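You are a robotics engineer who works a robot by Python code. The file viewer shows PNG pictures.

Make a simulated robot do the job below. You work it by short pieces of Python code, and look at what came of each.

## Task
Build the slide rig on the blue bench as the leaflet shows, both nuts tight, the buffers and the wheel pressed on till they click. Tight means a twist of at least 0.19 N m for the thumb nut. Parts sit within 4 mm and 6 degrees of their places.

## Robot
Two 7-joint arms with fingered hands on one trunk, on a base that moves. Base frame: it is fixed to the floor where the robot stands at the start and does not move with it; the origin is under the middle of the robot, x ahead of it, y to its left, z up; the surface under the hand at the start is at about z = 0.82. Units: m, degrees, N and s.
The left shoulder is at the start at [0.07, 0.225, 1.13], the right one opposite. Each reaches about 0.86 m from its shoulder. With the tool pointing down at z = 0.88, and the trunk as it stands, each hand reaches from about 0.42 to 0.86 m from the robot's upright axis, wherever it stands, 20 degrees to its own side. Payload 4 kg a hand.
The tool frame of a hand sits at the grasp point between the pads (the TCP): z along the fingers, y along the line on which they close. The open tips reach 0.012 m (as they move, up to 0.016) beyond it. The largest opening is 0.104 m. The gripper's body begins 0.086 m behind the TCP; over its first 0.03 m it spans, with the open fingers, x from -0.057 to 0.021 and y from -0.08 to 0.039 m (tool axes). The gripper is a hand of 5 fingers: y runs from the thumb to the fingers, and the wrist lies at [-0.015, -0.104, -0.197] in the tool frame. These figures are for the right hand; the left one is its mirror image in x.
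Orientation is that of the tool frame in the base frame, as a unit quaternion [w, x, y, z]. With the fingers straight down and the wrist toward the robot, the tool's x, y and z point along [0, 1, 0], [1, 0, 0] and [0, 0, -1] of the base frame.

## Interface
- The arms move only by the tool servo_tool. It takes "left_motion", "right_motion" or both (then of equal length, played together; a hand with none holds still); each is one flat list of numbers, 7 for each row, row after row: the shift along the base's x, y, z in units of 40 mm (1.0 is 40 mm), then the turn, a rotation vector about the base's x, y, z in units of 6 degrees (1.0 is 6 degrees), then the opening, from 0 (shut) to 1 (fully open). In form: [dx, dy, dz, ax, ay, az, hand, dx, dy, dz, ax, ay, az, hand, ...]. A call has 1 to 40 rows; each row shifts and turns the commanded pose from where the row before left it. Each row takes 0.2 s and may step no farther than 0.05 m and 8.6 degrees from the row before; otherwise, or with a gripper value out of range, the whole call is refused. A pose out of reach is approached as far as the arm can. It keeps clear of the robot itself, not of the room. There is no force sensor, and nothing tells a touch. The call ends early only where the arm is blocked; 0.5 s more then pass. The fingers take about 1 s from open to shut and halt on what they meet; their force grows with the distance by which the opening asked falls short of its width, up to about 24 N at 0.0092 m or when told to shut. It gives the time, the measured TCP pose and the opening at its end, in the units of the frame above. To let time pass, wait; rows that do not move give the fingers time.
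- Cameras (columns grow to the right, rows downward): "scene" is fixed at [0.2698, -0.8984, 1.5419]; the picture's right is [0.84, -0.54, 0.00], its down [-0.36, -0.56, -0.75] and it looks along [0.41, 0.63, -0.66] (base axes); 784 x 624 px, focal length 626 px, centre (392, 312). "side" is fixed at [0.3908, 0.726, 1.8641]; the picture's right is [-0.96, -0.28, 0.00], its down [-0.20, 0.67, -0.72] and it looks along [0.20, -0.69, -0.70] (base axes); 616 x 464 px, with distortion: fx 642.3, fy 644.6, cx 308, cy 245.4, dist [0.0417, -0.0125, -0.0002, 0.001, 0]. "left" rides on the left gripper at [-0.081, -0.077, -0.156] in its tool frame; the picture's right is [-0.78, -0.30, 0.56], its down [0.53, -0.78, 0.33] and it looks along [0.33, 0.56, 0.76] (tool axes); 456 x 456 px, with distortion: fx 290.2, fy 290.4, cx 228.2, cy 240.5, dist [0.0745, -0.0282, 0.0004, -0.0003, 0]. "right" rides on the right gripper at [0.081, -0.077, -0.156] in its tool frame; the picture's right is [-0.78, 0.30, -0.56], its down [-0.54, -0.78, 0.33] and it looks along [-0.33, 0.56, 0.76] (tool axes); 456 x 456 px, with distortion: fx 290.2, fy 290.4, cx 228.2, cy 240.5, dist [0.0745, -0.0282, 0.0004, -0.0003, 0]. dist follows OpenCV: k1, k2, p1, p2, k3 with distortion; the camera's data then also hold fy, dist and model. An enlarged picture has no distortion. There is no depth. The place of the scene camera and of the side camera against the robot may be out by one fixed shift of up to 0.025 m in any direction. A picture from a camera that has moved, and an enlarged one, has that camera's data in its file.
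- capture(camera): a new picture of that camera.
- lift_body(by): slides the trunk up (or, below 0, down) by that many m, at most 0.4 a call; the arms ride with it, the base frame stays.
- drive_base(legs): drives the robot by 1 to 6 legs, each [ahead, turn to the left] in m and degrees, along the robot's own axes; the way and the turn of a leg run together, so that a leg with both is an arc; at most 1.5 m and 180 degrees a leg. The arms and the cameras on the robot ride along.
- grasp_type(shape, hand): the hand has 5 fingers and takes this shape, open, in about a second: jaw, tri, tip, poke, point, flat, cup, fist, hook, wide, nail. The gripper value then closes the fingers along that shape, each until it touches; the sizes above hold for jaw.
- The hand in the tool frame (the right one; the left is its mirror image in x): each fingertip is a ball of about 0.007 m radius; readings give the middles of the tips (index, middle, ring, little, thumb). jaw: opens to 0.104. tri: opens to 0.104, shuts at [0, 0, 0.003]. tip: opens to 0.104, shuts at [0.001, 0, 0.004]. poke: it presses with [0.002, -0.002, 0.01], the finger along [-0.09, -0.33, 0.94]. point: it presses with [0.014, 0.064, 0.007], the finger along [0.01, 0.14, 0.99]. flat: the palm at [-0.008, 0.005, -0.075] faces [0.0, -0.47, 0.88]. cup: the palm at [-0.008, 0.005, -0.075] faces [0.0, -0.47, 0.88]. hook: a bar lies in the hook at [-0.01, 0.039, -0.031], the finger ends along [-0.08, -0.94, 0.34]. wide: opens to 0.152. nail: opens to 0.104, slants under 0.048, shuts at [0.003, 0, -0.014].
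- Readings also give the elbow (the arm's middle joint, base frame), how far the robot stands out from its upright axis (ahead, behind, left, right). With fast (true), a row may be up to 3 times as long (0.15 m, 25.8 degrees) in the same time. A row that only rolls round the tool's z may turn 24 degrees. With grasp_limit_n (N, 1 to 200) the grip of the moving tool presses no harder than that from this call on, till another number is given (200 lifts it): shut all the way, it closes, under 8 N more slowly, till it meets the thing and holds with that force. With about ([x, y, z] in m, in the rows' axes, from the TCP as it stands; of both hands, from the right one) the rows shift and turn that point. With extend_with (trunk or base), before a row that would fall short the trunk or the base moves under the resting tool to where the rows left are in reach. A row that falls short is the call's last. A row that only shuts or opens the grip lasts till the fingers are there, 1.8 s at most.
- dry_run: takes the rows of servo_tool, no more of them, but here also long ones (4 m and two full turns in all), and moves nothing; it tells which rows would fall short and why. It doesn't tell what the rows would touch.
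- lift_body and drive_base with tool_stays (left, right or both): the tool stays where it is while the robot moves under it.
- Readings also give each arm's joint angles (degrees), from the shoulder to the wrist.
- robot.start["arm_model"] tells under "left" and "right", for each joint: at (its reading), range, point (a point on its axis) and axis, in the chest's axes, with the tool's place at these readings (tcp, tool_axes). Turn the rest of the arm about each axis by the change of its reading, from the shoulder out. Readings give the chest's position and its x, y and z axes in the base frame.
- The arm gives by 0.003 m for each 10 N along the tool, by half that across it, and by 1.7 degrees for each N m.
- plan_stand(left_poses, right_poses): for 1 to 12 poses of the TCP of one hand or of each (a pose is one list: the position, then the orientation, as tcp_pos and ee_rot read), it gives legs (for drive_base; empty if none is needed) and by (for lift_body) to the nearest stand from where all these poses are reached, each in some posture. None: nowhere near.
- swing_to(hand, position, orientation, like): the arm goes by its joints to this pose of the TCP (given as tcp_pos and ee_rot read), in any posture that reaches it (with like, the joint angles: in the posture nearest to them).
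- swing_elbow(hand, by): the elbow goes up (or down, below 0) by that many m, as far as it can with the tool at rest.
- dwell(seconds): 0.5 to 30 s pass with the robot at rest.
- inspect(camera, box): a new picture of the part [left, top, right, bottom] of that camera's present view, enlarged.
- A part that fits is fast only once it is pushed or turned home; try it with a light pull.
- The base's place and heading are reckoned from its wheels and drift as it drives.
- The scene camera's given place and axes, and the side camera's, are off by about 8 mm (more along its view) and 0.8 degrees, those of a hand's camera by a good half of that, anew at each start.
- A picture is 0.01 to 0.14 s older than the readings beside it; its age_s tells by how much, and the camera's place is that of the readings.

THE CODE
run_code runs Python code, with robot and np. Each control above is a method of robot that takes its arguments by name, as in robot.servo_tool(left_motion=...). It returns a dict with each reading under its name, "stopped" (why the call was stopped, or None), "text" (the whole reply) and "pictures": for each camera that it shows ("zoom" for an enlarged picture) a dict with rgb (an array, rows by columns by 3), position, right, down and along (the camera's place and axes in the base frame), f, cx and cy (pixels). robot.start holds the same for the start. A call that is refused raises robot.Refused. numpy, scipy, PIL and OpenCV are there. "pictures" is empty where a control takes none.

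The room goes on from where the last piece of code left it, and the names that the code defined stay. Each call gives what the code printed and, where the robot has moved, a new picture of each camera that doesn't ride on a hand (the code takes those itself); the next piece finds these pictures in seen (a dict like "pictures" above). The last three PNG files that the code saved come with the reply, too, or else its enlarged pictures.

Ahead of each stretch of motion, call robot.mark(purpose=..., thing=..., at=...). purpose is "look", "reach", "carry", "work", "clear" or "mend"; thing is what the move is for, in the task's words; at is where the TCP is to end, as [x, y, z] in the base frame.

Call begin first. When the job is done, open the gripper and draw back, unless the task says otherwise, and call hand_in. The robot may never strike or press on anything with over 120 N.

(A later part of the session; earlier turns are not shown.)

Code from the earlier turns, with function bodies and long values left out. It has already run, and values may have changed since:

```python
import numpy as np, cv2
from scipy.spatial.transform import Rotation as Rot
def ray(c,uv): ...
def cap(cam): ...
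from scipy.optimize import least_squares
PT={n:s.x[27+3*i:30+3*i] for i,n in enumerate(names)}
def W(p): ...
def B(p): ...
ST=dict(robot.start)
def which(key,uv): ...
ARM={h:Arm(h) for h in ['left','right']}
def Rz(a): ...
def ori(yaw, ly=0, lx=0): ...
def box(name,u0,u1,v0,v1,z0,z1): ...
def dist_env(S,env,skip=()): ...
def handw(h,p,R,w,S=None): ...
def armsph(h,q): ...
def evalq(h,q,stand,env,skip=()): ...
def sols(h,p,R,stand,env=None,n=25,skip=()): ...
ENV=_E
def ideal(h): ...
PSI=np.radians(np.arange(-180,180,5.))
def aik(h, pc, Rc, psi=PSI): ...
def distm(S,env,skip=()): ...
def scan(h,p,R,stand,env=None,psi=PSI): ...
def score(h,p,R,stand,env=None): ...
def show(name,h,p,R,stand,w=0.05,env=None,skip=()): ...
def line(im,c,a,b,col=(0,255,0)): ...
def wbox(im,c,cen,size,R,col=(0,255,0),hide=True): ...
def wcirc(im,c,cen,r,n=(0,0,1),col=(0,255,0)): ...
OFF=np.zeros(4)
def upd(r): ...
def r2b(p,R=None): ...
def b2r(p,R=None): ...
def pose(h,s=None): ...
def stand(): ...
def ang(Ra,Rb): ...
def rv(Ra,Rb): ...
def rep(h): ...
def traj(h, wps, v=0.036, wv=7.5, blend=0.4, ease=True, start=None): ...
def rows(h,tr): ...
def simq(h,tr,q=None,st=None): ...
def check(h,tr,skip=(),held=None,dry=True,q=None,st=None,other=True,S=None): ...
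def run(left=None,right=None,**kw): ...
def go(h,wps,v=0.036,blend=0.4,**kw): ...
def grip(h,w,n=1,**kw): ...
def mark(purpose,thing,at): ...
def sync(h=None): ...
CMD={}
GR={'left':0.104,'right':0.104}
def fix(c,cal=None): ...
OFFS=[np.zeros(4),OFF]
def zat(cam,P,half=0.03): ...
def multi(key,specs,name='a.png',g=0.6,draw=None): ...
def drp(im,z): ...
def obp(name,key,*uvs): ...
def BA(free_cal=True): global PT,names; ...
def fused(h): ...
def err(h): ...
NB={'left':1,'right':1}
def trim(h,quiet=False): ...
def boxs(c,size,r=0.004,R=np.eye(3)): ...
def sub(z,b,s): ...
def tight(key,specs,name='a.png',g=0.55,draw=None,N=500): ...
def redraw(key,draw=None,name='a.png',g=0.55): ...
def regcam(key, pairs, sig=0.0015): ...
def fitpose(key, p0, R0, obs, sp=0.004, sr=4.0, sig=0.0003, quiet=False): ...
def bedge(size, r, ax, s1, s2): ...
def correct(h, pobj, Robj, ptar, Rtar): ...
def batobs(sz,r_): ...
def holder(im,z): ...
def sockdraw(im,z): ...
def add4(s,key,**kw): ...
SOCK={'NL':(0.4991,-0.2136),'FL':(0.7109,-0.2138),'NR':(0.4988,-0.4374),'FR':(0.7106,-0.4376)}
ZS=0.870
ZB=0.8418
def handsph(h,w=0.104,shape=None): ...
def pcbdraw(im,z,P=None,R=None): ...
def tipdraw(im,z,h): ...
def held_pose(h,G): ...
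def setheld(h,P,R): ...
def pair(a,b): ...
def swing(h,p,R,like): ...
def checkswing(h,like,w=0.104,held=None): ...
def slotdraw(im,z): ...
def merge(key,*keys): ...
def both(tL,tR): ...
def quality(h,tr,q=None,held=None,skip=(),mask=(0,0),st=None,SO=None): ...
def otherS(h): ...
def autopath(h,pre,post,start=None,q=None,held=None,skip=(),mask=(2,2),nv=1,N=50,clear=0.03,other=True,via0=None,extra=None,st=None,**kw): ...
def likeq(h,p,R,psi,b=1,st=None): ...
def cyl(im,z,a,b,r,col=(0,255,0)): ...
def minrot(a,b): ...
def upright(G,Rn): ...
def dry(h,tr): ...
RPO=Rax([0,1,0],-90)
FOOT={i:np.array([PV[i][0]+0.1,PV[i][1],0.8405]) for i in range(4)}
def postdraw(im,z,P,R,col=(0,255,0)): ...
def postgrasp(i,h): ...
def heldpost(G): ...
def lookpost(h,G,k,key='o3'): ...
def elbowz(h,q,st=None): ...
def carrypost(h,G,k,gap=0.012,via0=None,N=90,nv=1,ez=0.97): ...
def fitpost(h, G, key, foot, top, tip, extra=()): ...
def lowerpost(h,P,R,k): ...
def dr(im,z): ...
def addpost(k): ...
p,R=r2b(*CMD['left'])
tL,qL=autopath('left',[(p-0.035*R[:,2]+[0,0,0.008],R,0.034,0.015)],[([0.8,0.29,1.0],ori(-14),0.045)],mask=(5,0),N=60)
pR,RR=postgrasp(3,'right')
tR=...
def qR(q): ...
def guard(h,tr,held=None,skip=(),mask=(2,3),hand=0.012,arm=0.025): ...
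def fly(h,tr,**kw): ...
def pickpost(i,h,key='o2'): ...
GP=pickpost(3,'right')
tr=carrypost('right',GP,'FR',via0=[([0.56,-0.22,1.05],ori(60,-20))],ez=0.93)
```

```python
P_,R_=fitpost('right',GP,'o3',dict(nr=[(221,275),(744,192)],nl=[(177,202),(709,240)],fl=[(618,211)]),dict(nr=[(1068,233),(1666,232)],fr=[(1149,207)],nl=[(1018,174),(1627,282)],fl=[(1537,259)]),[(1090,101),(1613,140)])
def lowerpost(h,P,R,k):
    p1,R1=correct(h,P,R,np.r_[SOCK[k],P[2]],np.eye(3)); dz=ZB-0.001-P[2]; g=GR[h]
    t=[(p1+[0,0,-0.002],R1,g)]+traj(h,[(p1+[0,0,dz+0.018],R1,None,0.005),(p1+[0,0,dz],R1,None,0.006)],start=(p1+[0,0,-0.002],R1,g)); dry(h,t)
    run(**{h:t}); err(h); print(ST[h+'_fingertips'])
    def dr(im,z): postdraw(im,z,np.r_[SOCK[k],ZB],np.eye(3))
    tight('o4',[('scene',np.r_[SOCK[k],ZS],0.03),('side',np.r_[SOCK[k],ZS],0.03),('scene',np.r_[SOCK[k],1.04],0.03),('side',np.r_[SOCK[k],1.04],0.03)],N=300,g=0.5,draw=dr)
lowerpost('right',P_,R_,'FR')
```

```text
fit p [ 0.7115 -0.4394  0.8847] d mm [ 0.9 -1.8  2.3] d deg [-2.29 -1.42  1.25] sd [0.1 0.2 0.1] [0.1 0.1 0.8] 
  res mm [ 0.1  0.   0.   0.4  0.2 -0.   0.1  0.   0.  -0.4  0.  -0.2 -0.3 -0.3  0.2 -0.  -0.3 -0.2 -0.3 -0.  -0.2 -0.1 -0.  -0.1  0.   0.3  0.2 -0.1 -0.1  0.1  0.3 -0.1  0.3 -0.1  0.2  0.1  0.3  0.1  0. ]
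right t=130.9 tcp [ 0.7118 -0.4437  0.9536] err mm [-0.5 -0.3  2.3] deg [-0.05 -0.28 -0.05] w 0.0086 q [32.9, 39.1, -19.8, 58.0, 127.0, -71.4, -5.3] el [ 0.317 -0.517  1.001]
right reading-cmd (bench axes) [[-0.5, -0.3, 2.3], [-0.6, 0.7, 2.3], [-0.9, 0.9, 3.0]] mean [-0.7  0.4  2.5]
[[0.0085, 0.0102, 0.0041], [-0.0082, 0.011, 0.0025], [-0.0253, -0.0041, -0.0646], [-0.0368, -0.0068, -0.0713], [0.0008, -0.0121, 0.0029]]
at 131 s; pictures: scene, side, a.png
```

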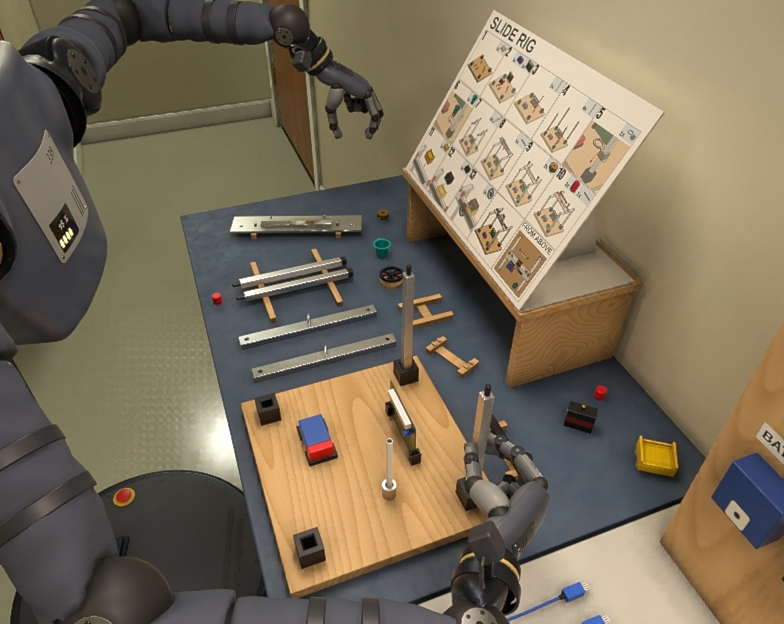

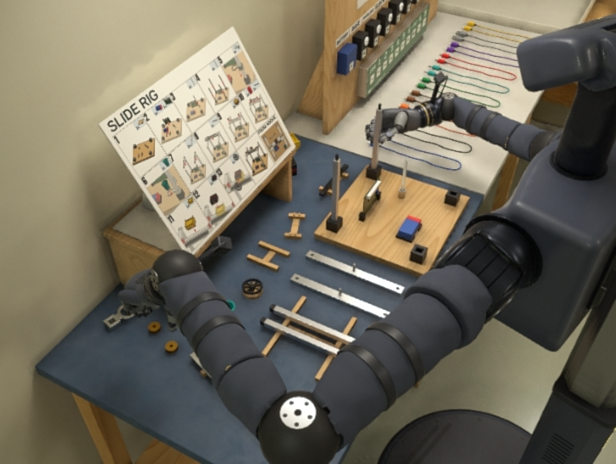

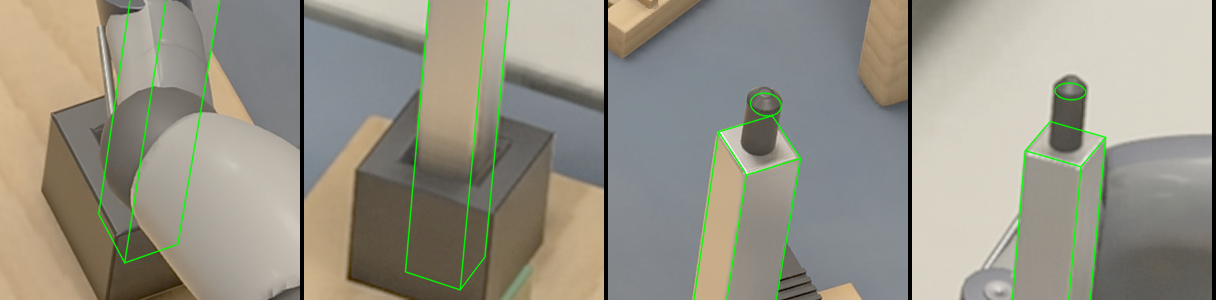

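```python
def releasepost(h,k):
    p,R=r2b(*CMD[h]); mark('clear','post',p-0.04*R[:,2])
    run(**{h:[(p+[0,0,0.001],R,0.032)]}); addpost(k); return p+[0,0,0.001],R
p,R=releasepost('right','FR')
pR,RR=postgrasp(2,'right')
tR,_=autopath('right',[(p-0.035*R[:,2]+[0,0,0.01],R,0.034,0.015)],[(pR+[0,0,0.07],RR,0.03),(pR+[0,0,0.02],RR,0.028,0.015)],mask=(5,4),N=90,nv=2,via0=[([0.62,-0.46,1.03],ori(15,-55)),([0.56,-0.22,1.03],ori(55,-15))]); check('right',tR,dry=False)
mark('reach','post',pR); fly('right',tR,mask=(4,3))
GP=pickpost(2,'right')
tr=carrypost('right',GP,'NL',via0=[([0.56,-0.1,1.02],ori(50,-30))],ez=0.93)
```

```text
right t=131.5 tcp [ 0.7119 -0.4435  0.9533] err mm [-0.4 -0.1  1. ] deg [-0.24 -0.14 -0.11] w 0.0118 q [32.9, 39.1, -19.9, 58.1, 126.9, -71.4, -5.2] el [ 0.319 -0.517  0.999]
right auto {'m': 22, 'mend': 22, 'hand': 31, 'arm': 111, 'body': 70, 'other': 192, 'travel': 512, 'jump': 10, 'n': 29} qend [ 51.  -1. -78.  93.  55. -64. -23.]
right 29 rows; ik True hand (8, 0, 'PFR', 45) arm (111, 0, 'bench') held None other (192, 23) lim (22, 24) body (70, 28) qend [ 51.  -1. -78.  93.  55. -64. -23.]
right t=137.8 tcp [0.6051 0.0662 0.8628] err mm [ 0.4  0.9 -0.9] deg [0.27 0.1  0.23] w 0.0282 q [51.2, -0.7, -77.2, 92.9, 55.5, -64.1, -23.2] el [ 0.472 -0.325  1.006]
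right reading-cmd [ 0.9  0.6 -0.3] [0.27 0.1  0.23]
right t=139.5 tcp [0.605  0.0664 0.8448] err mm [0.2 1.  1.1] deg [0.27 0.1  0.23] w 0.0220 q [49.6, -0.4, -78.2, 91.5, 54.6, -62.0, -24.5] el [ 0.466 -0.326  1.   ]
right t=140.8 tcp [0.6049 0.0644 0.8445] err mm [ 0.1 -0.9  0.8] deg [0.14 0.2  0.22] w 0.0084 q [49.6, -0.4, -78.3, 91.4, 54.6, -62.1, -24.5] el [ 0.466 -0.324  0.997]
right t=142.1 tcp [0.6048 0.0658 0.874 ] err mm [0.  0.5 0.3] deg [0.26 0.21 0.23] w 0.0070 q [51.9, -0.9, -76.6, 93.9, 55.8, -65.4, -22.4] el [ 0.473 -0.322  1.012]
[[0.009, 0.01, 0.0043], [-0.0076, 0.0109, 0.0046], [-0.0263, -0.0048, -0.0653], [-0.0361, -0.0042, -0.0717], [0.0001, -0.0121, 0.0034]]
right reading-cmd [-0.5  0.5  0.4] [0.26 0.21 0.23]
right auto {'m': 9, 'mend': 12, 'hand': 44, 'arm': 94, 'body': 71, 'other': 213, 'travel': 401, 'jump': 8, 'n': 22} qend [-19.  53.  -9. 132. 113. -31.  13.]
right 22 rows; ik True hand (30, 0, 'post1', 8) arm (94, 5, 'sockNR') held (11, 21, 'sockNL') other (198, 1) lim (9, 17) body (71, 0) qend [-19.  53.  -9. 132. 113. -31.  13.]
elbow z 1.0144854109088883
right 4 rows; ik True hand (47, 3, 'battery', 30) arm (122, 3, 'sockNR') held None other (479, 0) lim (12, 0) body (149, 0) qend [-21.  48. -11. 127. 114. -34.   5.]
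at 142 s; pictures: scene, side, a.png
```

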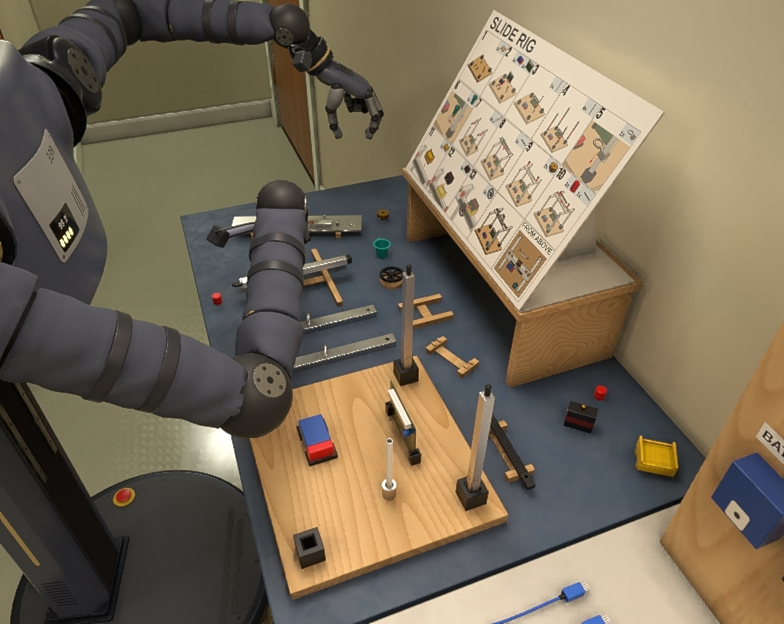

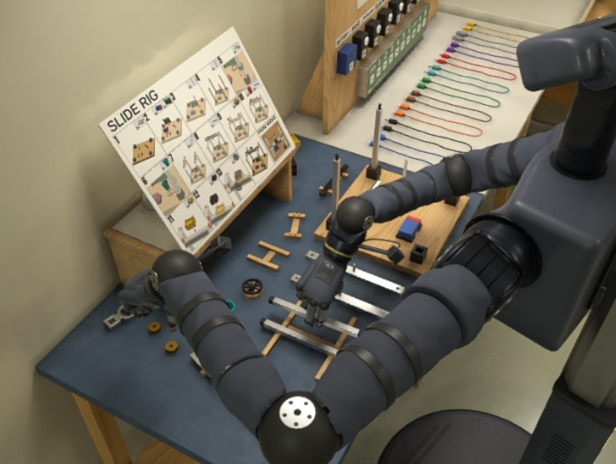

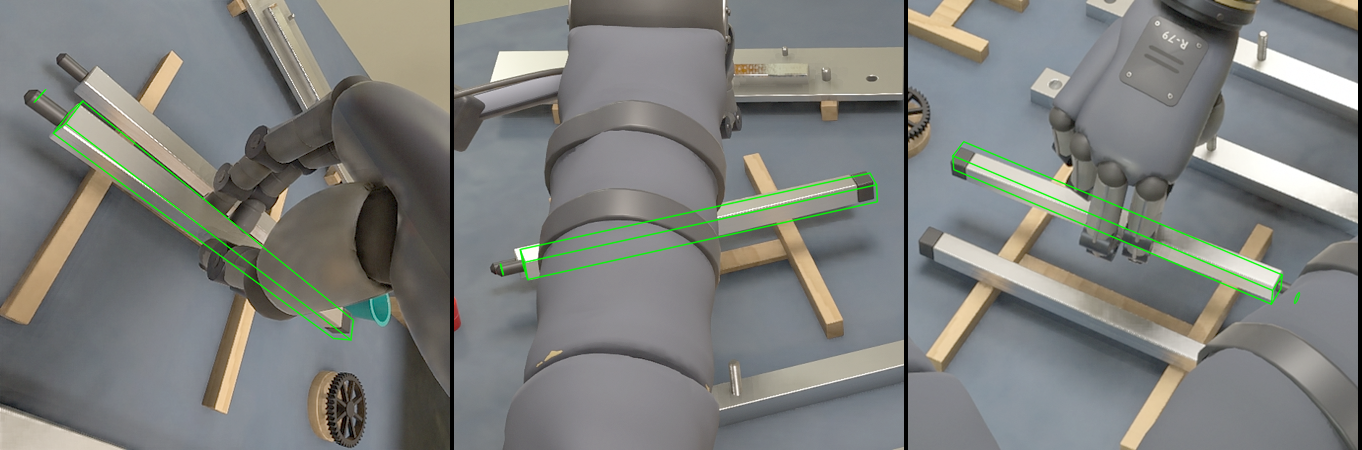

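```python
def releasepost(h,k):
    p,R=r2b(*CMD[h]); mark('clear','post',p-0.04*R[:,2])
    grip(h,0.032); addpost(k); return p,R
fly('right',tr,held=heldpost(GP),mask=(3,4)); lookpost('right',GP,'NL')
```

```text
right t=146.9 tcp [ 0.4992 -0.2174  0.995 ] err mm [ 0.1 -0.6  0. ] deg [-0.27 -0.08  0.21] w 0.0076 q [-19.0, 53.7, -9.7, 132.5, 113.0, -30.2, 13.6] el [ 0.108 -0.533  1.018]
right reading-cmd [ 0.  -0.2  0.8] [-0.27 -0.08  0.21]
at 147 s; pictures: scene, side, a.png
```

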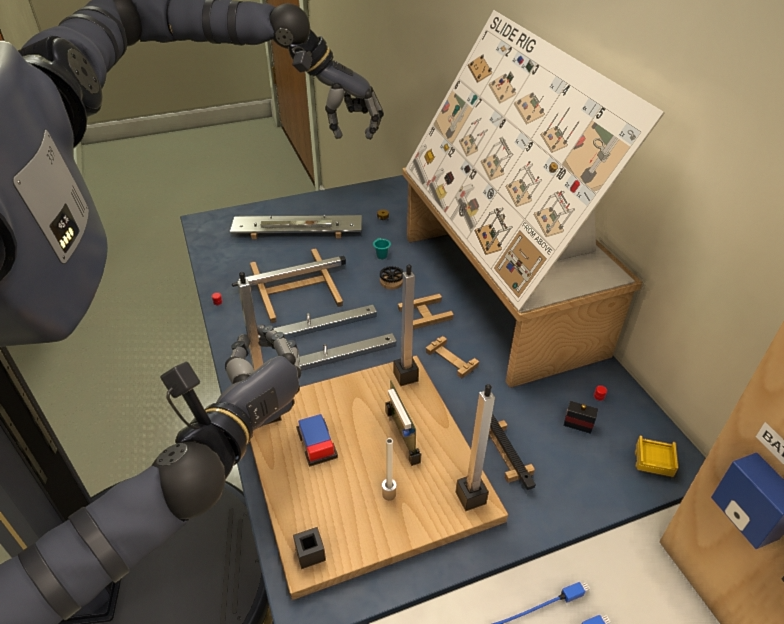

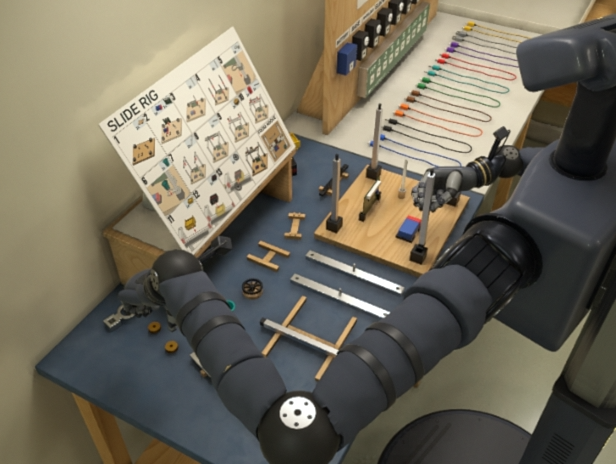

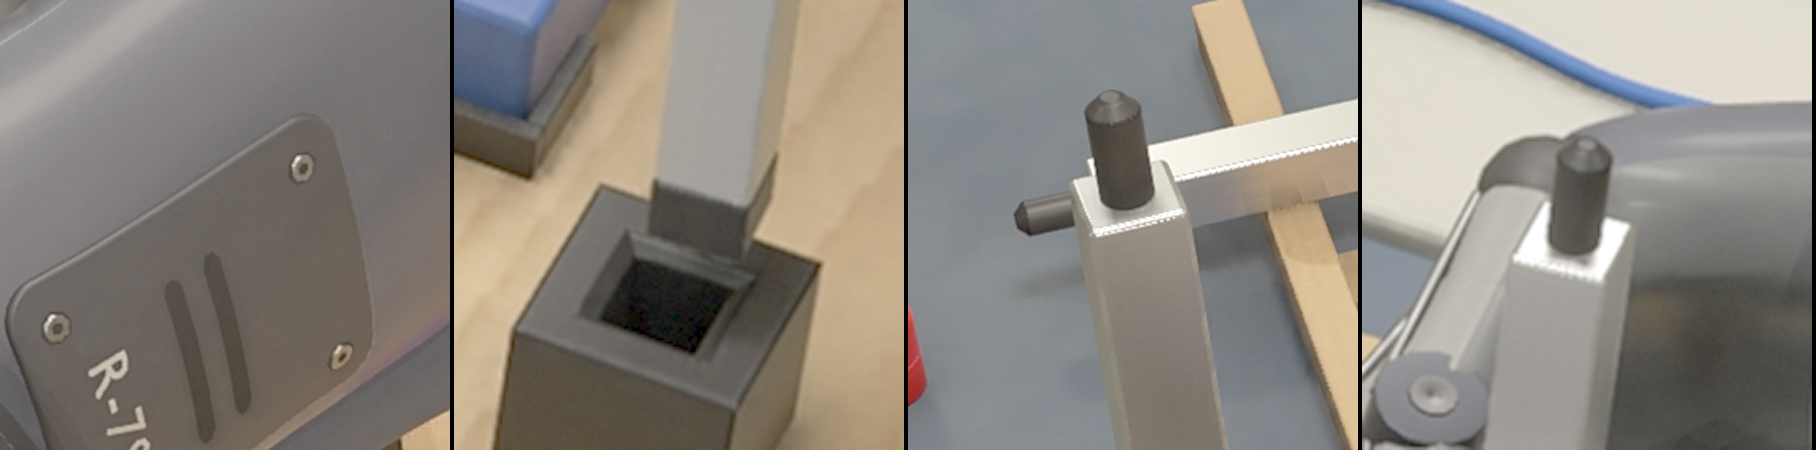

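```python
P_,R_=fitpost('right',GP,'o3',dict(nr=[(771,207)],nl=[(741,262)],fl=[(650,232)]),dict(nr=[(1094,234),(1632,224)],fr=[(1187,213)],nl=[(1070,182),(1604,282)],fl=[(1511,262)]),[(1113,98),(1586,146)])
assert np.linalg.norm(P_[:2]-SOCK['NL'])<0.007
lowerpost('right',P_,R_,'NL')
```

```text
fit p [ 0.496  -0.2157  0.8831] d mm [-3.1 -1.9  1. ] d deg [-2.01  1.07  2.69] sd [0.2 0.3 0.1] [0.1 0.1 0.9] 
  res mm [ 0.6  0.2 -0.1 -0.2 -0.  -0.  -0.4 -0.2  0.1  0.1 -0.1 -0.1 -0.4 -0.2  0.1 -0.  -0.1 -0.1  0.2  0.1  0.2 -0.1  0.1 -0.1  0.4  0.1  0.  -0.2 -0.1 -0.1  0.1  0.1 -0.1]
right t=149.3 tcp [ 0.4994 -0.2184  0.9536] err mm [-0.5  0.4  0.9] deg [-0.15 -0.27  0.19] w 0.0076 q [-23.1, 44.6, -9.3, 126.3, 115.4, -33.7, 1.9] el [ 0.086 -0.49   0.983]
right reading-cmd (bench axes) [[-0.5, 0.4, 0.9], [-0.4, 0.8, 1.5], [0.5, -0.1, 1.7]] mean [-0.1  0.4  1.4]
[[0.0074, 0.0109, 0.0038], [-0.0098, 0.0111, 0.004], [-0.0263, -0.0048, -0.0653], [-0.0361, -0.0042, -0.0717], [0.0001, -0.0121, 0.0034]]
at 149 s; pictures: scene, side, a.png
```

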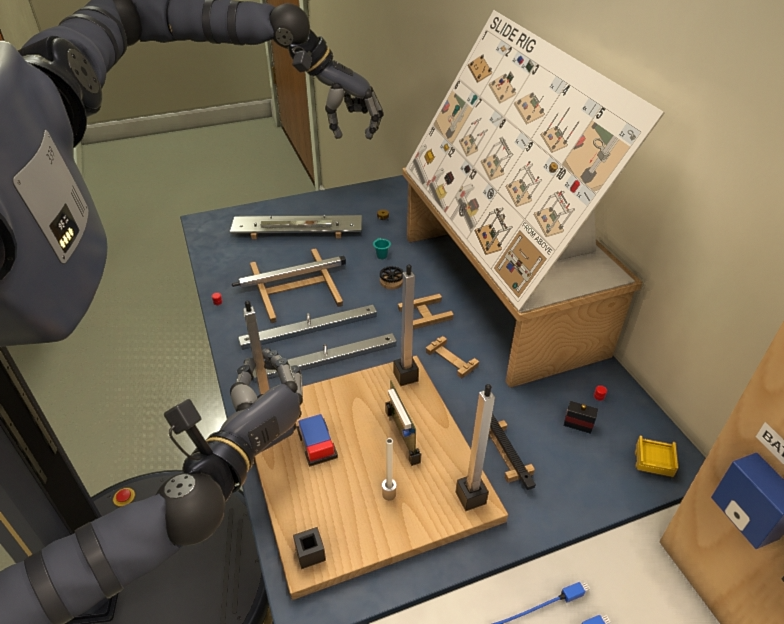

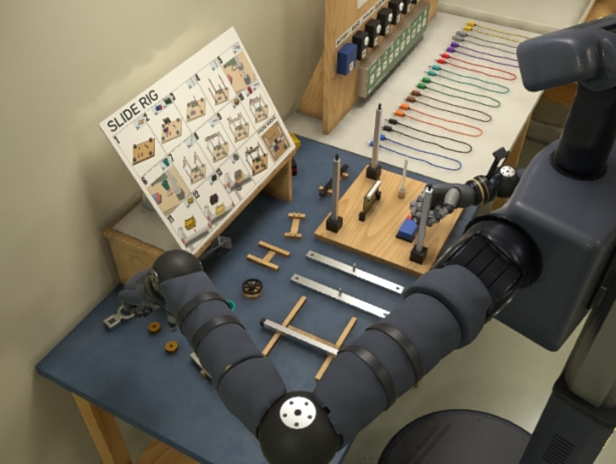

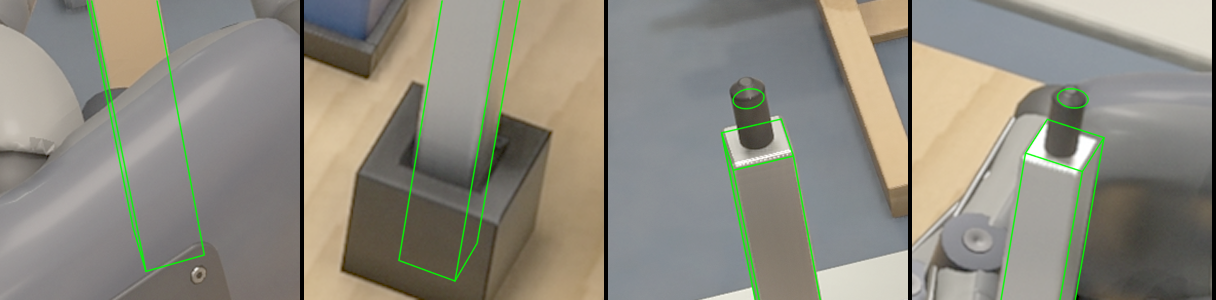

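```python
addpost('NL'); pR,RR=postgrasp(1,'right'); st=stand()
for dz in [0,0.06,0.12]:
    s2=(st[0],st[1],st[2],st[3]+dz); s=scan('right',pR,RR,s2)
    print(dz,[(int(s['psi'][i]),int(s['m'][i,1]),int(s['de'][i]*1000),int(s['db'][i]*1000)) for i in range(len(PSI)) if 55<=s['psi'][i]<=150 and i%2==0])
p,R=r2b(*CMD['right'])
for via in [[([0.53,-0.3,1.07],ori(20,-45)),([0.6,-0.15,1.09],ori(60,0))],[([0.56,-0.29,1.0],ori(10,-50)),([0.6,-0.12,1.1],ori(70,-20,-20))]]:
    tR,_=autopath('right',[(p-0.035*R[:,2]+[0.005,0,0.01],R,0.034,0.015)],[(pR+[0,0,0.09],RR,0.03),(pR+[0,0,0.0],RR,0.028,0.015)],mask=(5,6),N=120,nv=2,via0=via,start=(p,R,0.032))
```

```text
0 [(59, 16, -31, 46), (70, 16, -18, 54), (80, 16, -1, 60), (90, 14, 20, 63), (100, 12, 39, 62), (110, 9, 59, 59), (119, 6, 78, 54), (130, 2, 96, 46), (140, -2, 111, 38), (150, -7, 125, 27)]
0.06 [(59, 16, -36, 39), (70, 15, -14, 46), (80, 14, 10, 51), (90, 13, 31, 54), (100, 10, 51, 54), (110, 7, 71, 53), (119, 3, 90, 49), (130, 0, 106, 43), (140, -5, 120, 36), (150, -10, 134, 28)]
0.12 [(59, 14, -3, 28), (70, 13, 12, 35), (80, 12, 28, 39), (90, 10, 46, 42), (100, 8, 65, 43), (110, 4, 83, 42), (119, 1, 99, 40), (130, -3, 113, 36), (140, -7, 126, 31), (150, -12, 138, 24)]
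right auto {'m': 11, 'mend': 11, 'hand': 60, 'arm': 50, 'body': 86, 'other': 150, 'travel': 1034, 'jump': 24, 'n': 46} qend [  84.  -12. -115.   85.   75.  -28.    0.]
right auto {'m': 12, 'mend': 15, 'hand': 41, 'arm': 22, 'body': 86, 'other': 147, 'travel': 878, 'jump': 23, 'n': 43} qend [  76.   -8. -106.   85.   70.  -37.   -5.]
at 149 s; pictures: none, as the robot has not moved
```

```python
v1=(np.array([0.56,-0.29,1.08]),ori(25,-30))
t1=traj('right',[(p-0.035*R[:,2]+[0.005,0,0.01],R,0.034,0.015),([0.53,-0.28,1.02],ori(10,-60)),(v1[0],v1[1],0.03)],start=(p,R,0.032)); Q=check('right',t1,dry=False)
pre=pR+[0,-0.02,0.16]; like=likeq('right',pre,RR,100)
def checkswing(h,like,w=0.104,held=None,q0=None):
    st=stand(); c=np.array([st[0],st[1],st[3]]); Rs=Rz(st[2]); q0=np.radians(ST[h+'_joint angles']) if q0 is None else q0; out=[];pp=[]
    for a in np.linspace(0,1,21):
        q=q0*(1-a)+np.radians(like)*a; t,R,_,_=ARM[h].fk(q); p=c+Rs@t; R=Rs@R; pp.append(p); S=handw(h,p,R,w)
        if held is not None: S=np.r_[S,np.c_[p+held[:,:3]@R.T,held[:,3]]]
        d=dist_env(S,ENV); e=evalq(h,q,st,ENV); out.append(((round(d[0]*1000),d[1],round(a,2)),(round(e[2]*1000),e[3],round(a,2)),round(e[1]*1000)))
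    print(np.array(pp[::4]).round(2).tolist(),'hand',min(o[0] for o in out),'arm',min(o[1] for o in out),'body',min(o[2] for o in out))
checkswing('right',like,0.03,q0=Q[-1])
t2=traj('right',[(pR+[0,0,0.07],RR,0.03),(pR,RR,0.025,0.015)],start=(pre,RR,0.03)); Q2=check('right',t2,q=np.radians(like),dry=False)
```

```text
right 13 rows; ik True hand (8, 0, 'PNL', 45) arm (122, 0, 'sockNR') held None other (492, 0) lim (17, 5) body (145, 0) qend [ 45.  58. -28. 124.  98. -76.  25.]
like [ 96.  -4. -97.  97.  88. -44.  -4.] lim 19.0 el [ 0.54 -0.32  1.24]
[[0.56, -0.29, 1.08], [0.6, -0.21, 1.09], [0.62, -0.12, 1.09], [0.61, -0.03, 1.08], [0.61, 0.04, 1.05], [0.6, 0.09, 1.0]] hand (60, 'PFL', np.float64(0.25)) arm (124, 'PNL', np.float64(0.7)) body 99
right 10 rows; ik True hand (6, 8, 'post1', 45) arm (38, 9, 'PNL') held None other (117, 0) lim (13, 6) body (87, 8) qend [  81.  -10. -112.   85.   73.  -32.   -2.]
at 149 s; pictures: none, as the robot has not moved
```

```python
releasepost('right','NL'); mark('reach','post',pR)
t1=traj('right',[(p-0.035*R[:,2]+[0.005,0,0.01],R,0.034,0.015),([0.53,-0.28,1.02],ori(10,-60)),(v1[0],v1[1],0.03)]); fly('right',t1,mask=(4,0))
like=likeq('right',pre,RR,105); checkswing('right',like,0.03); swing('right',pre,RR,like); trim('right')
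t2=traj('right',[(pR+[0,0,0.07],RR,0.03),(pR+[0,0,0.035],RR,0.028,0.02)]); fly('right',t2)
t3=traj('right',[(pR,RR,0.025,0.01)]); check('right',t3,dry=False)
```

```text
right t=150.8 tcp [ 0.4999 -0.2186  0.9535] err mm [-0.1  0.2  0.8] deg [-0.21 -0.22  0.14] w 0.0320 q [-23.1, 44.5, -9.3, 126.2, 115.4, -33.8, 1.8] el [ 0.086 -0.487  0.982]
right t=153.9 tcp [ 0.5602 -0.2899  1.0806] err mm [0.2 0.1 0.6] deg [-0.21  0.17 -0.01] w 0.0313 q [45.2, 57.6, -27.9, 124.0, 97.2, -76.4, 25.5] el [ 0.289 -0.585  1.092]
right reading-cmd [1.  0.  0.6] [-0.21  0.17 -0.01]
like [ 100.   -4. -101.   97.   91.  -40.   -4.] lim 19.0 el [ 0.54 -0.32  1.26]
[[0.56, -0.29, 1.08], [0.6, -0.2, 1.09], [0.61, -0.11, 1.09], [0.61, -0.02, 1.08], [0.6, 0.05, 1.05], [0.6, 0.09, 1.0]] hand (64, 'PFL', np.float64(0.25)) arm (131, 'PNL', np.float64(0.65)) body 98
right t=156.6 tcp [0.6037 0.0849 1.004 ] err mm [-0.9 -0.5  0.3] deg [ 0.07 -0.04  0.1 ] w 0.0312 q [96.9, -3.6, -98.2, 96.7, 88.2, -43.1, -4.1] el [ 0.541 -0.325  1.249]
right reading-cmd [-0.4 -0.8 -0.1] [ 0.07 -0.04  0.1 ]
right t=158.4 tcp [0.6048 0.1057 0.8783] err mm [ 0.1  0.2 -0.4] deg [ 0.09 -0.03 -0.13] w 0.0301 q [69.1, -6.3, -93.7, 88.6, 65.1, -50.2, -9.8] el [ 0.522 -0.302  1.092]
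right reading-cmd [ 0.2 -0.  -0. ] [ 0.09 -0.04 -0.13]
right 6 rows; ik True hand (6, 4, 'post1', 45) arm (-10, 5, 'PNL') held None other (192, 0) lim (16, 4) body (79, 4) qend [ 66.  -7. -96.  85.  63. -47. -12.]
at 158 s; pictures: scene, side
```

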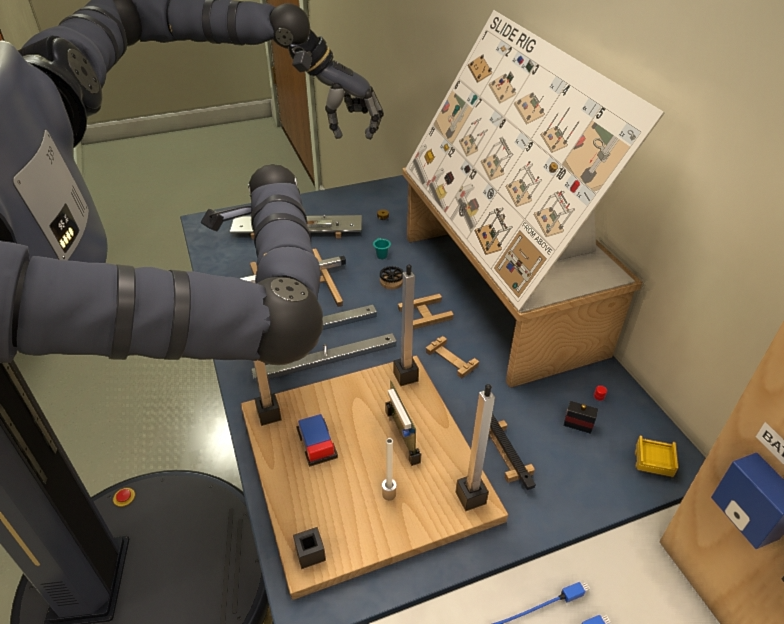

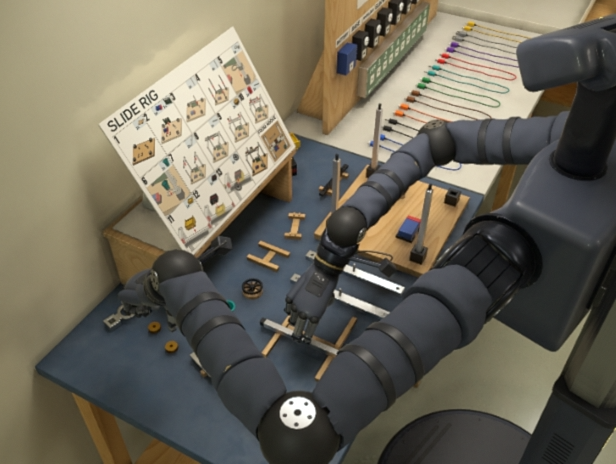

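```python
print(evalq('right',np.radians(ST['right_joint angles']),stand(),ENV))
s=scan('right',*r2b(*CMD['right']),stand()); print([(int(s['psi'][i]),np.degrees(s['q'][i,1]).round().astype(int).tolist(),int(s['de'][i]*1000),s['el'][i,2].round(2)) for i in range(len(PSI)) if 65<=s['psi'][i]<=125 and i%2==0])
def dr(im,z): postdraw(im,z,np.r_[SOCK['NL'],ZB],np.eye(3))
tight('o4',[('side',np.r_[SOCK['NL'],1.05],0.09),('scene',np.r_[SOCK['NL'],0.9],0.06)],N=450,g=0.6,draw=dr)
st=stand()
for hd in [-14,-5,0,5]:
    s=scan('right',pR,RR,(st[0],st[1],hd,st[3])); print(hd,[(int(s['psi'][i]),int(s['m'][i,1]),int(s['de'][i]*1000),int(s['db'][i]*1000)) for i in range(len(PSI)) if 55<=s['psi'][i]<=130 and i%2==0])
```

```text
(np.float64(16.700000000000003), np.float64(0.0840352325309719), np.float64(0.007184951243025935), 'PNL', array([ 0.5238, -0.303 ,  1.0929]))
[(70, [65, -6, -89, 89, 62, -54, -12], -8, np.float64(1.07)), (80, [71, -6, -96, 89, 67, -48, -8], 15, np.float64(1.1)), (90, [78, -8, -103, 89, 71, -41, -5], 38, np.float64(1.14)), (100, [85, -9, -109, 89, 75, -34, -1], 59, np.float64(1.17)), (110, [91, -12, -115, 89, 80, -27, 2], 80, np.float64(1.21)), (119, [97, -15, -121, 89, 84, -20, 4], 99, np.float64(1.24))]
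-14 [(59, 16, -31, 46), (70, 16, -18, 54), (80, 15, -2, 60), (90, 14, 20, 62), (100, 12, 39, 62), (110, 9, 59, 59), (119, 6, 78, 54), (130, 2, 96, 46)]
-5 [(59, 26, -8, 68), (70, 26, 7, 76), (80, 26, 21, 81), (90, 24, 38, 84), (100, 22, 56, 83), (110, 19, 75, 79), (119, 15, 94, 72), (130, 11, 109, 62)]
0 [(59, 31, 4, 80), (70, 32, 20, 89), (80, 32, 34, 94), (90, 30, 49, 96), (100, 28, 67, 95), (110, 25, 85, 90), (119, 20, 102, 83), (130, 14, 116, 72)]
5 [(59, 37, 15, 93), (70, 38, 32, 101), (80, 37, 45, 106), (90, 36, 60, 108), (100, 34, 77, 107), (110, 27, 91, 102), (119, 19, 110, 94), (130, 13, 124, 83)]
at 158 s; pictures: a.png
```

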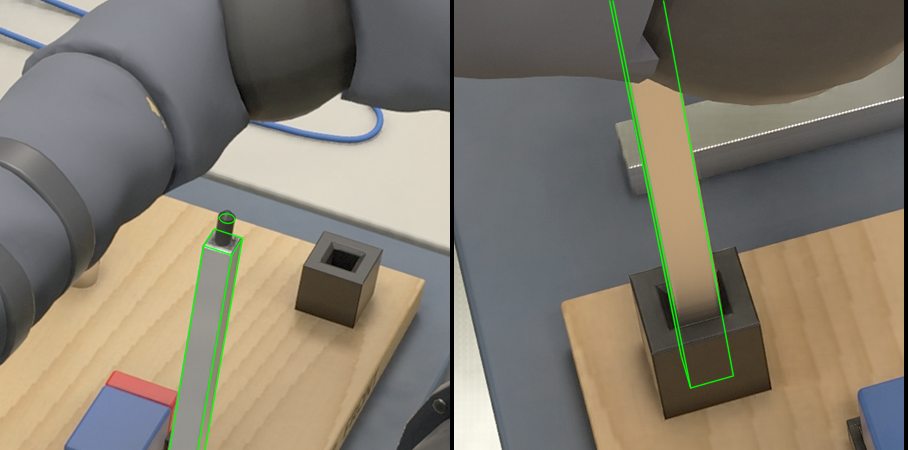

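```python
def newoff():
    global OFF
    OFF=OFF.copy(); OFFS.append(OFF)
def resync(h):
    e,R=fused(h); CMD[h]=(e.mean(0),R); NB[h]=1
mark('reach','post',pR)
upd(robot.lift_body(by=0.07))
upd(robot.drive_base(legs=[[0.0,18.0]],tool_stays='right')); newoff()
for h in ARM: resync(h); rep(h)
print(stand(),evalq('right',np.radians(ST['right_joint angles']),stand(),ENV))
t3=traj('right',[(pR+[0,0,0.02],RR,0.028,0.02),(pR,RR,0.025,0.01)]); check('right',t3,dry=False)
def dr(im,z):
    postdraw(im,z,FOOT[1],RPO); tipdraw(im,z,'right')
    for k in['deck','bar1','bar2']: c,h_,R_=ENV[k]; wbox(im,z,c,2*h_,R_,(255,128,0))
tight('c6',[('right',pR+[-0.04,-0.03,0],0.12),('left',[0.88,0.25,0.83],0.09)],N=600,draw=dr)
```

```text
left t=163.4 tcp [0.6643 0.4593 1.0698] err mm [-0.4 -0.4 -0.5] deg [0. 0. 0.] w 0.0439 q [19.2, 88.5, -20.2, 105.5, 76.5, -53.9, 20.1] el [0.249 0.509 1.271]
right t=163.4 tcp [0.6033 0.1059 0.9493] err mm [-0.3 -0.3  0.6] deg [0. 0. 0.] w 0.0301 q [68.3, 14.4, -91.3, 104.5, 54.3, -52.7, 5.9] el [ 0.591 -0.307  1.156]
(np.float64(0.20044116256418407), np.float64(-0.04898403458251647), np.float64(4.226293640643348), np.float64(1.2795)) (np.float64(37.4), np.float64(0.12365184116810912), np.float64(0.0890018809589283), 'PNL', array([ 0.5919, -0.3085,  1.1592]))
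right 9 rows; ik True hand (6, 7, 'post1', 45) arm (34, 8, 'PNL') held None other (276, 0) lim (36, 5) body (113, 8) qend [ 59.  13. -97.  94.  46. -42.   2.]
at 163 s; pictures: scene, side, a.png
```

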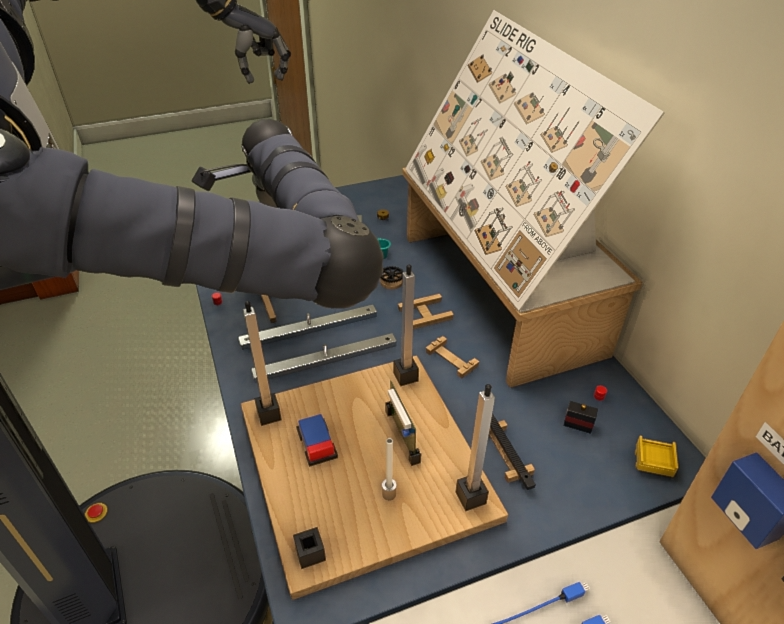

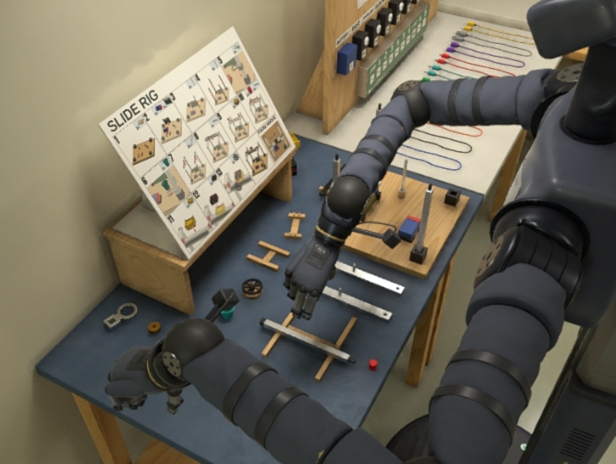

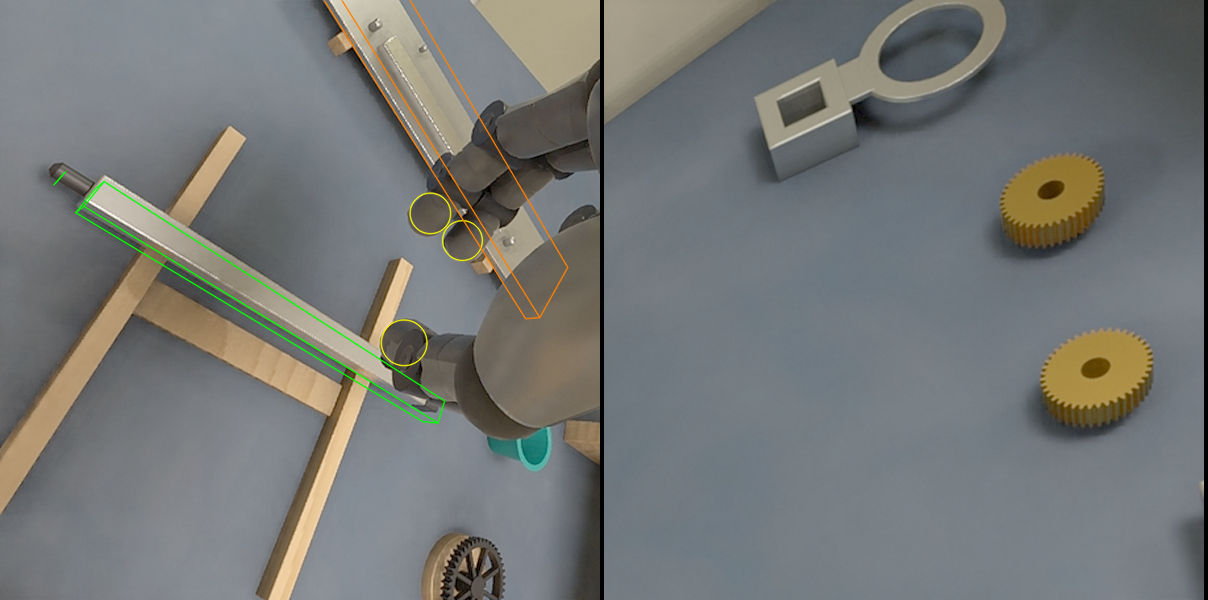

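```python
def fitoff(pairs,sp=0.004):
    # pairs: (key,uv,bench point)
    o0=OFF.copy(); c0=np.array(ST['chest position'])*[1,1,0]
    def setx(x):
        yaw=o0[3]+np.degrees(x[2]); OFF[:]=np.r_[Rz(o0[3])@c0+o0[:3]+[x[0],x[1],0]-Rz(yaw)@c0,yaw]
    def f(x):
        setx(x); r=[]
        for key,uv,P in pairs:
            z,u=which(key,uv); cf=fix(z); r+=list(np.cross(W(P)-cf['position'],ray(cf,u))/0.0007)
        return np.r_[r,x[:2]/sp,x[2]/0.03]
    s=least_squares(f,np.zeros(3),x_scale=0.001,diff_step=None); setx(s.x)
    print('drift mm',(s.x[:2]*1000).round(1),'deg',np.degrees(s.x[2]).round(2),'res',(np.linalg.norm(s.fun[:-3].reshape(-1,3),axis=1)*0.7).round(1),stand())
fitoff([('c6',(1050,189),B(PT['nutB'])),('c6',(1096,368),B(PT['nutA'])),('c6',(477,583),B(PT['wheel'])),('c6',(54,168),FOOT[1]+[-0.2153,0,0])],sp=0.002)
t3=traj('right',[(pR+[0,0,0.05],RR,0.028,0.02),(pR+[0,0,0.02],RR,0.028,0.015)]); fly('right',t3)
print(evalq('right',np.radians(ST['right_joint angles']),stand(),ENV))
t3=traj('right',[(pR,RR,0.025,0.01)]); guard('right',t3,mask=(0,0),hand=0)
GP=pickpost(1,'right')
tr=carrypost('right',GP,'NR',via0=[([0.6,0.02,1.12],ori(70,0)),([0.56,-0.28,1.2],ori(30,-50))],nv=2,ez=0.93,N=120)
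```

```text
drift mm [-0.3 -0.1] deg -0.41 res [0.5 0.2 1.3 0.7] (np.float64(0.20016060417644552), np.float64(-0.04919375662684966), np.float64(3.8167368478297297), np.float64(1.2795))
right t=165.3 tcp [0.6043 0.1061 0.8635] err mm [-0.3  0.6 -0.2] deg [ 0.03  0.07 -0.09] w 0.0301 q [60.0, 12.8, -95.4, 95.5, 47.8, -44.9, 2.6] el [ 0.572 -0.301  1.114]
right reading-cmd [ 0.3  0.1 -0.5] [ 0.03  0.07 -0.09]
(np.float64(35.8), np.float64(0.11495387328404989), np.float64(0.040347647537648454), 'PNL', array([ 0.5694, -0.3038,  1.1149]))
right t=166.6 tcp [0.6046 0.1057 0.8437] err mm [-0.   0.3  0. ] deg [ 0.05 -0.04 -0.09] w 0.0236 q [58.3, 12.4, -96.2, 93.1, 46.8, -42.9, 1.6] el [ 0.564 -0.301  1.105]
right t=168.1 tcp [0.6047 0.1057 0.8436] err mm [ 0.1  0.3 -0.1] deg [ 0.03  0.07 -0.09] w 0.0103 q [58.2, 12.4, -96.2, 93.1, 46.7, -43.0, 1.6] el [ 0.564 -0.301  1.105]
right t=169.6 tcp [0.6044 0.1058 0.8739] err mm [-0.3  0.3  0.2] deg [ 0.05 -0.04 -0.09] w 0.0094 q [61.5, 13.0, -95.5, 96.9, 48.5, -45.7, 3.5] el [ 0.57  -0.304  1.123]
[[0.0086, 0.0114, 0.0033], [-0.0085, 0.0115, 0.0033], [-0.0251, -0.0048, -0.0649], [-0.0366, -0.0064, -0.0712], [0.0005, -0.0114, 0.0022]]
right reading-cmd [-0.1  0.   0.4] [ 0.05 -0.04 -0.09]
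right auto {'m': 1, 'mend': 1, 'hand': 48, 'arm': 49, 'body': 118, 'other': 303, 'travel': 586, 'jump': 13, 'n': 29} qend [ 118.  127. -146.   94.  163.  -67.  -36.]
right 29 rows; ik True hand (45, 0, 'bench', 8) arm (49, 0, 'PNL') held (11, 28, 'sockNR') other (300, 2) lim (1, 21) body (118, 0) qend [ 118.  127. -146.   94.  163.  -67.  -36.]
elbow z 1.1765174874220432
right 4 rows; ik True hand (54, 3, 'sockNR', 34) arm (141, 3, 'bench') held None other (534, 3) lim (1, 0) body (185, 3) qend [ 136.  140. -146.   87.  142.  -76.  -25.]
at 170 s; pictures: scene, side, a.png
```

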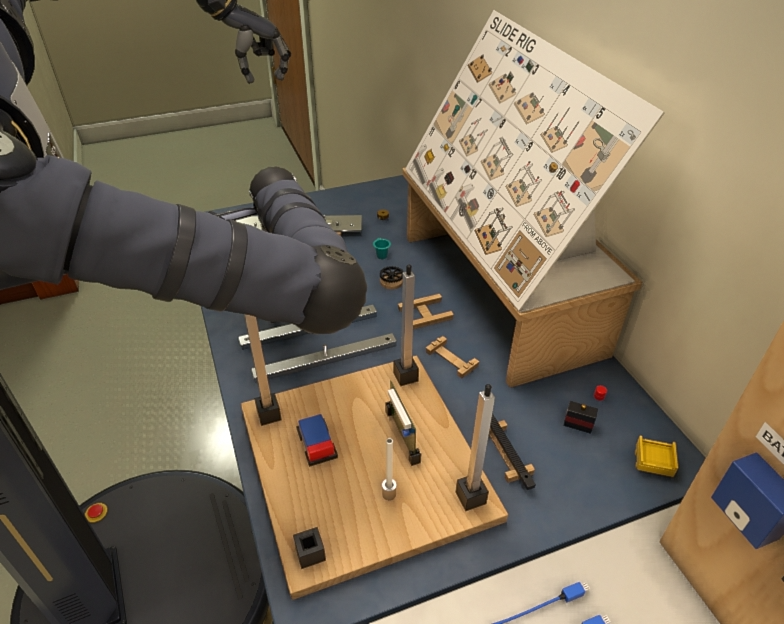

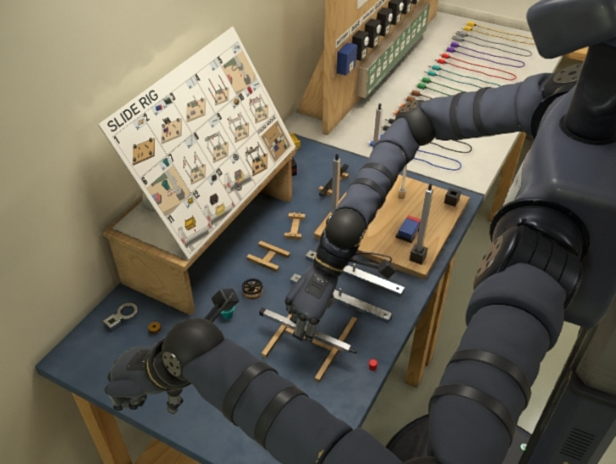

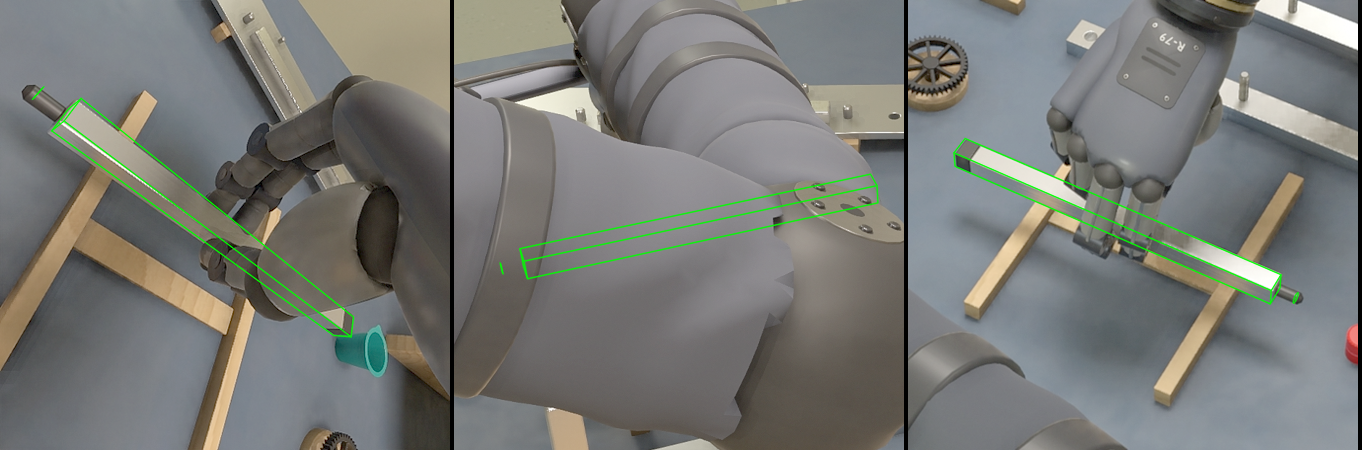

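```python
import inspect as _insp, types
names=[k for k,v in globals().items() if isinstance(v,types.FunctionType)]
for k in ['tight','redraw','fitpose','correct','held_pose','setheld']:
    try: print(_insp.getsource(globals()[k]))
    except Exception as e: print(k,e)
a=cap('scene'); b=cap('side')
from PIL import Image
Image.fromarray(a['rgb']).save('s1.png'); Image.fromarray(b['rgb']).save('s2.png')
print(stand()); rep('right'); rep('left')
print(GP)
print([ (e[0] if isinstance(e,(list,tuple)) else e) for e in ENV])
print(np.degrees(ARM['right'].lim).round(), np.degrees(ARM['left'].lim).round())
```

```text
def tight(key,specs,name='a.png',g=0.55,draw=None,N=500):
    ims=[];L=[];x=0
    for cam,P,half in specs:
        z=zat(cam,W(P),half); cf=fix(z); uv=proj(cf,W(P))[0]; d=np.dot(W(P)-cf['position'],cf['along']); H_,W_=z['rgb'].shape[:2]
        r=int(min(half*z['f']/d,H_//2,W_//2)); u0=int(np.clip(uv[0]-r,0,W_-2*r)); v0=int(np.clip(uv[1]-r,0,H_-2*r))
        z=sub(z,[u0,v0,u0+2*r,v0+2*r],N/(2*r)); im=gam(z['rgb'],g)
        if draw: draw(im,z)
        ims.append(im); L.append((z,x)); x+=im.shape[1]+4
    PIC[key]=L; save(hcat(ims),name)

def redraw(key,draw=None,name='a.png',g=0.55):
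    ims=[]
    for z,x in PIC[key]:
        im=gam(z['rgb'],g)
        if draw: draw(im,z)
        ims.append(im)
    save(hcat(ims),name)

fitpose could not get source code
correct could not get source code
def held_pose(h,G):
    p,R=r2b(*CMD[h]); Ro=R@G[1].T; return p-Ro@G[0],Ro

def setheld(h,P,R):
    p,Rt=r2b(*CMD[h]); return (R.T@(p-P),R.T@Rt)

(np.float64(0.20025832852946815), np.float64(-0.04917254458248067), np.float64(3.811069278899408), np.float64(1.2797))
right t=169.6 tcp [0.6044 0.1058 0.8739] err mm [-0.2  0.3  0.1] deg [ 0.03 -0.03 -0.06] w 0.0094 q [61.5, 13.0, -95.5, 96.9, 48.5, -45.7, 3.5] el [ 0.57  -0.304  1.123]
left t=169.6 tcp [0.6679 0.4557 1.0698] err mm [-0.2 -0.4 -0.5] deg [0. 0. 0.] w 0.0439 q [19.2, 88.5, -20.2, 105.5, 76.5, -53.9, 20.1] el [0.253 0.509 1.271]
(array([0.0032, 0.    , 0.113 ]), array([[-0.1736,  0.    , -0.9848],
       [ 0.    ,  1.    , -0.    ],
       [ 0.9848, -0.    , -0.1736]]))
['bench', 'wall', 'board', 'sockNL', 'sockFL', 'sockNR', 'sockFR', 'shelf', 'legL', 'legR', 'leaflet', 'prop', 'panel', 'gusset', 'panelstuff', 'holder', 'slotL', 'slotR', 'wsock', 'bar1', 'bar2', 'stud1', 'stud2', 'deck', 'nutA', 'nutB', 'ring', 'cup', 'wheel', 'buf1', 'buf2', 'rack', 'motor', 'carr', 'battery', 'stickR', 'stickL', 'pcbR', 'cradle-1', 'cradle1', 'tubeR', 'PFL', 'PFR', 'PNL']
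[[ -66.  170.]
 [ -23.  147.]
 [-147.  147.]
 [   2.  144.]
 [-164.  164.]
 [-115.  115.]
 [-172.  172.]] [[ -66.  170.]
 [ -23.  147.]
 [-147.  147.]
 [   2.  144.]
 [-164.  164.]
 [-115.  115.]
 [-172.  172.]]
at 170 s; pictures: s1.png, s2.png
```

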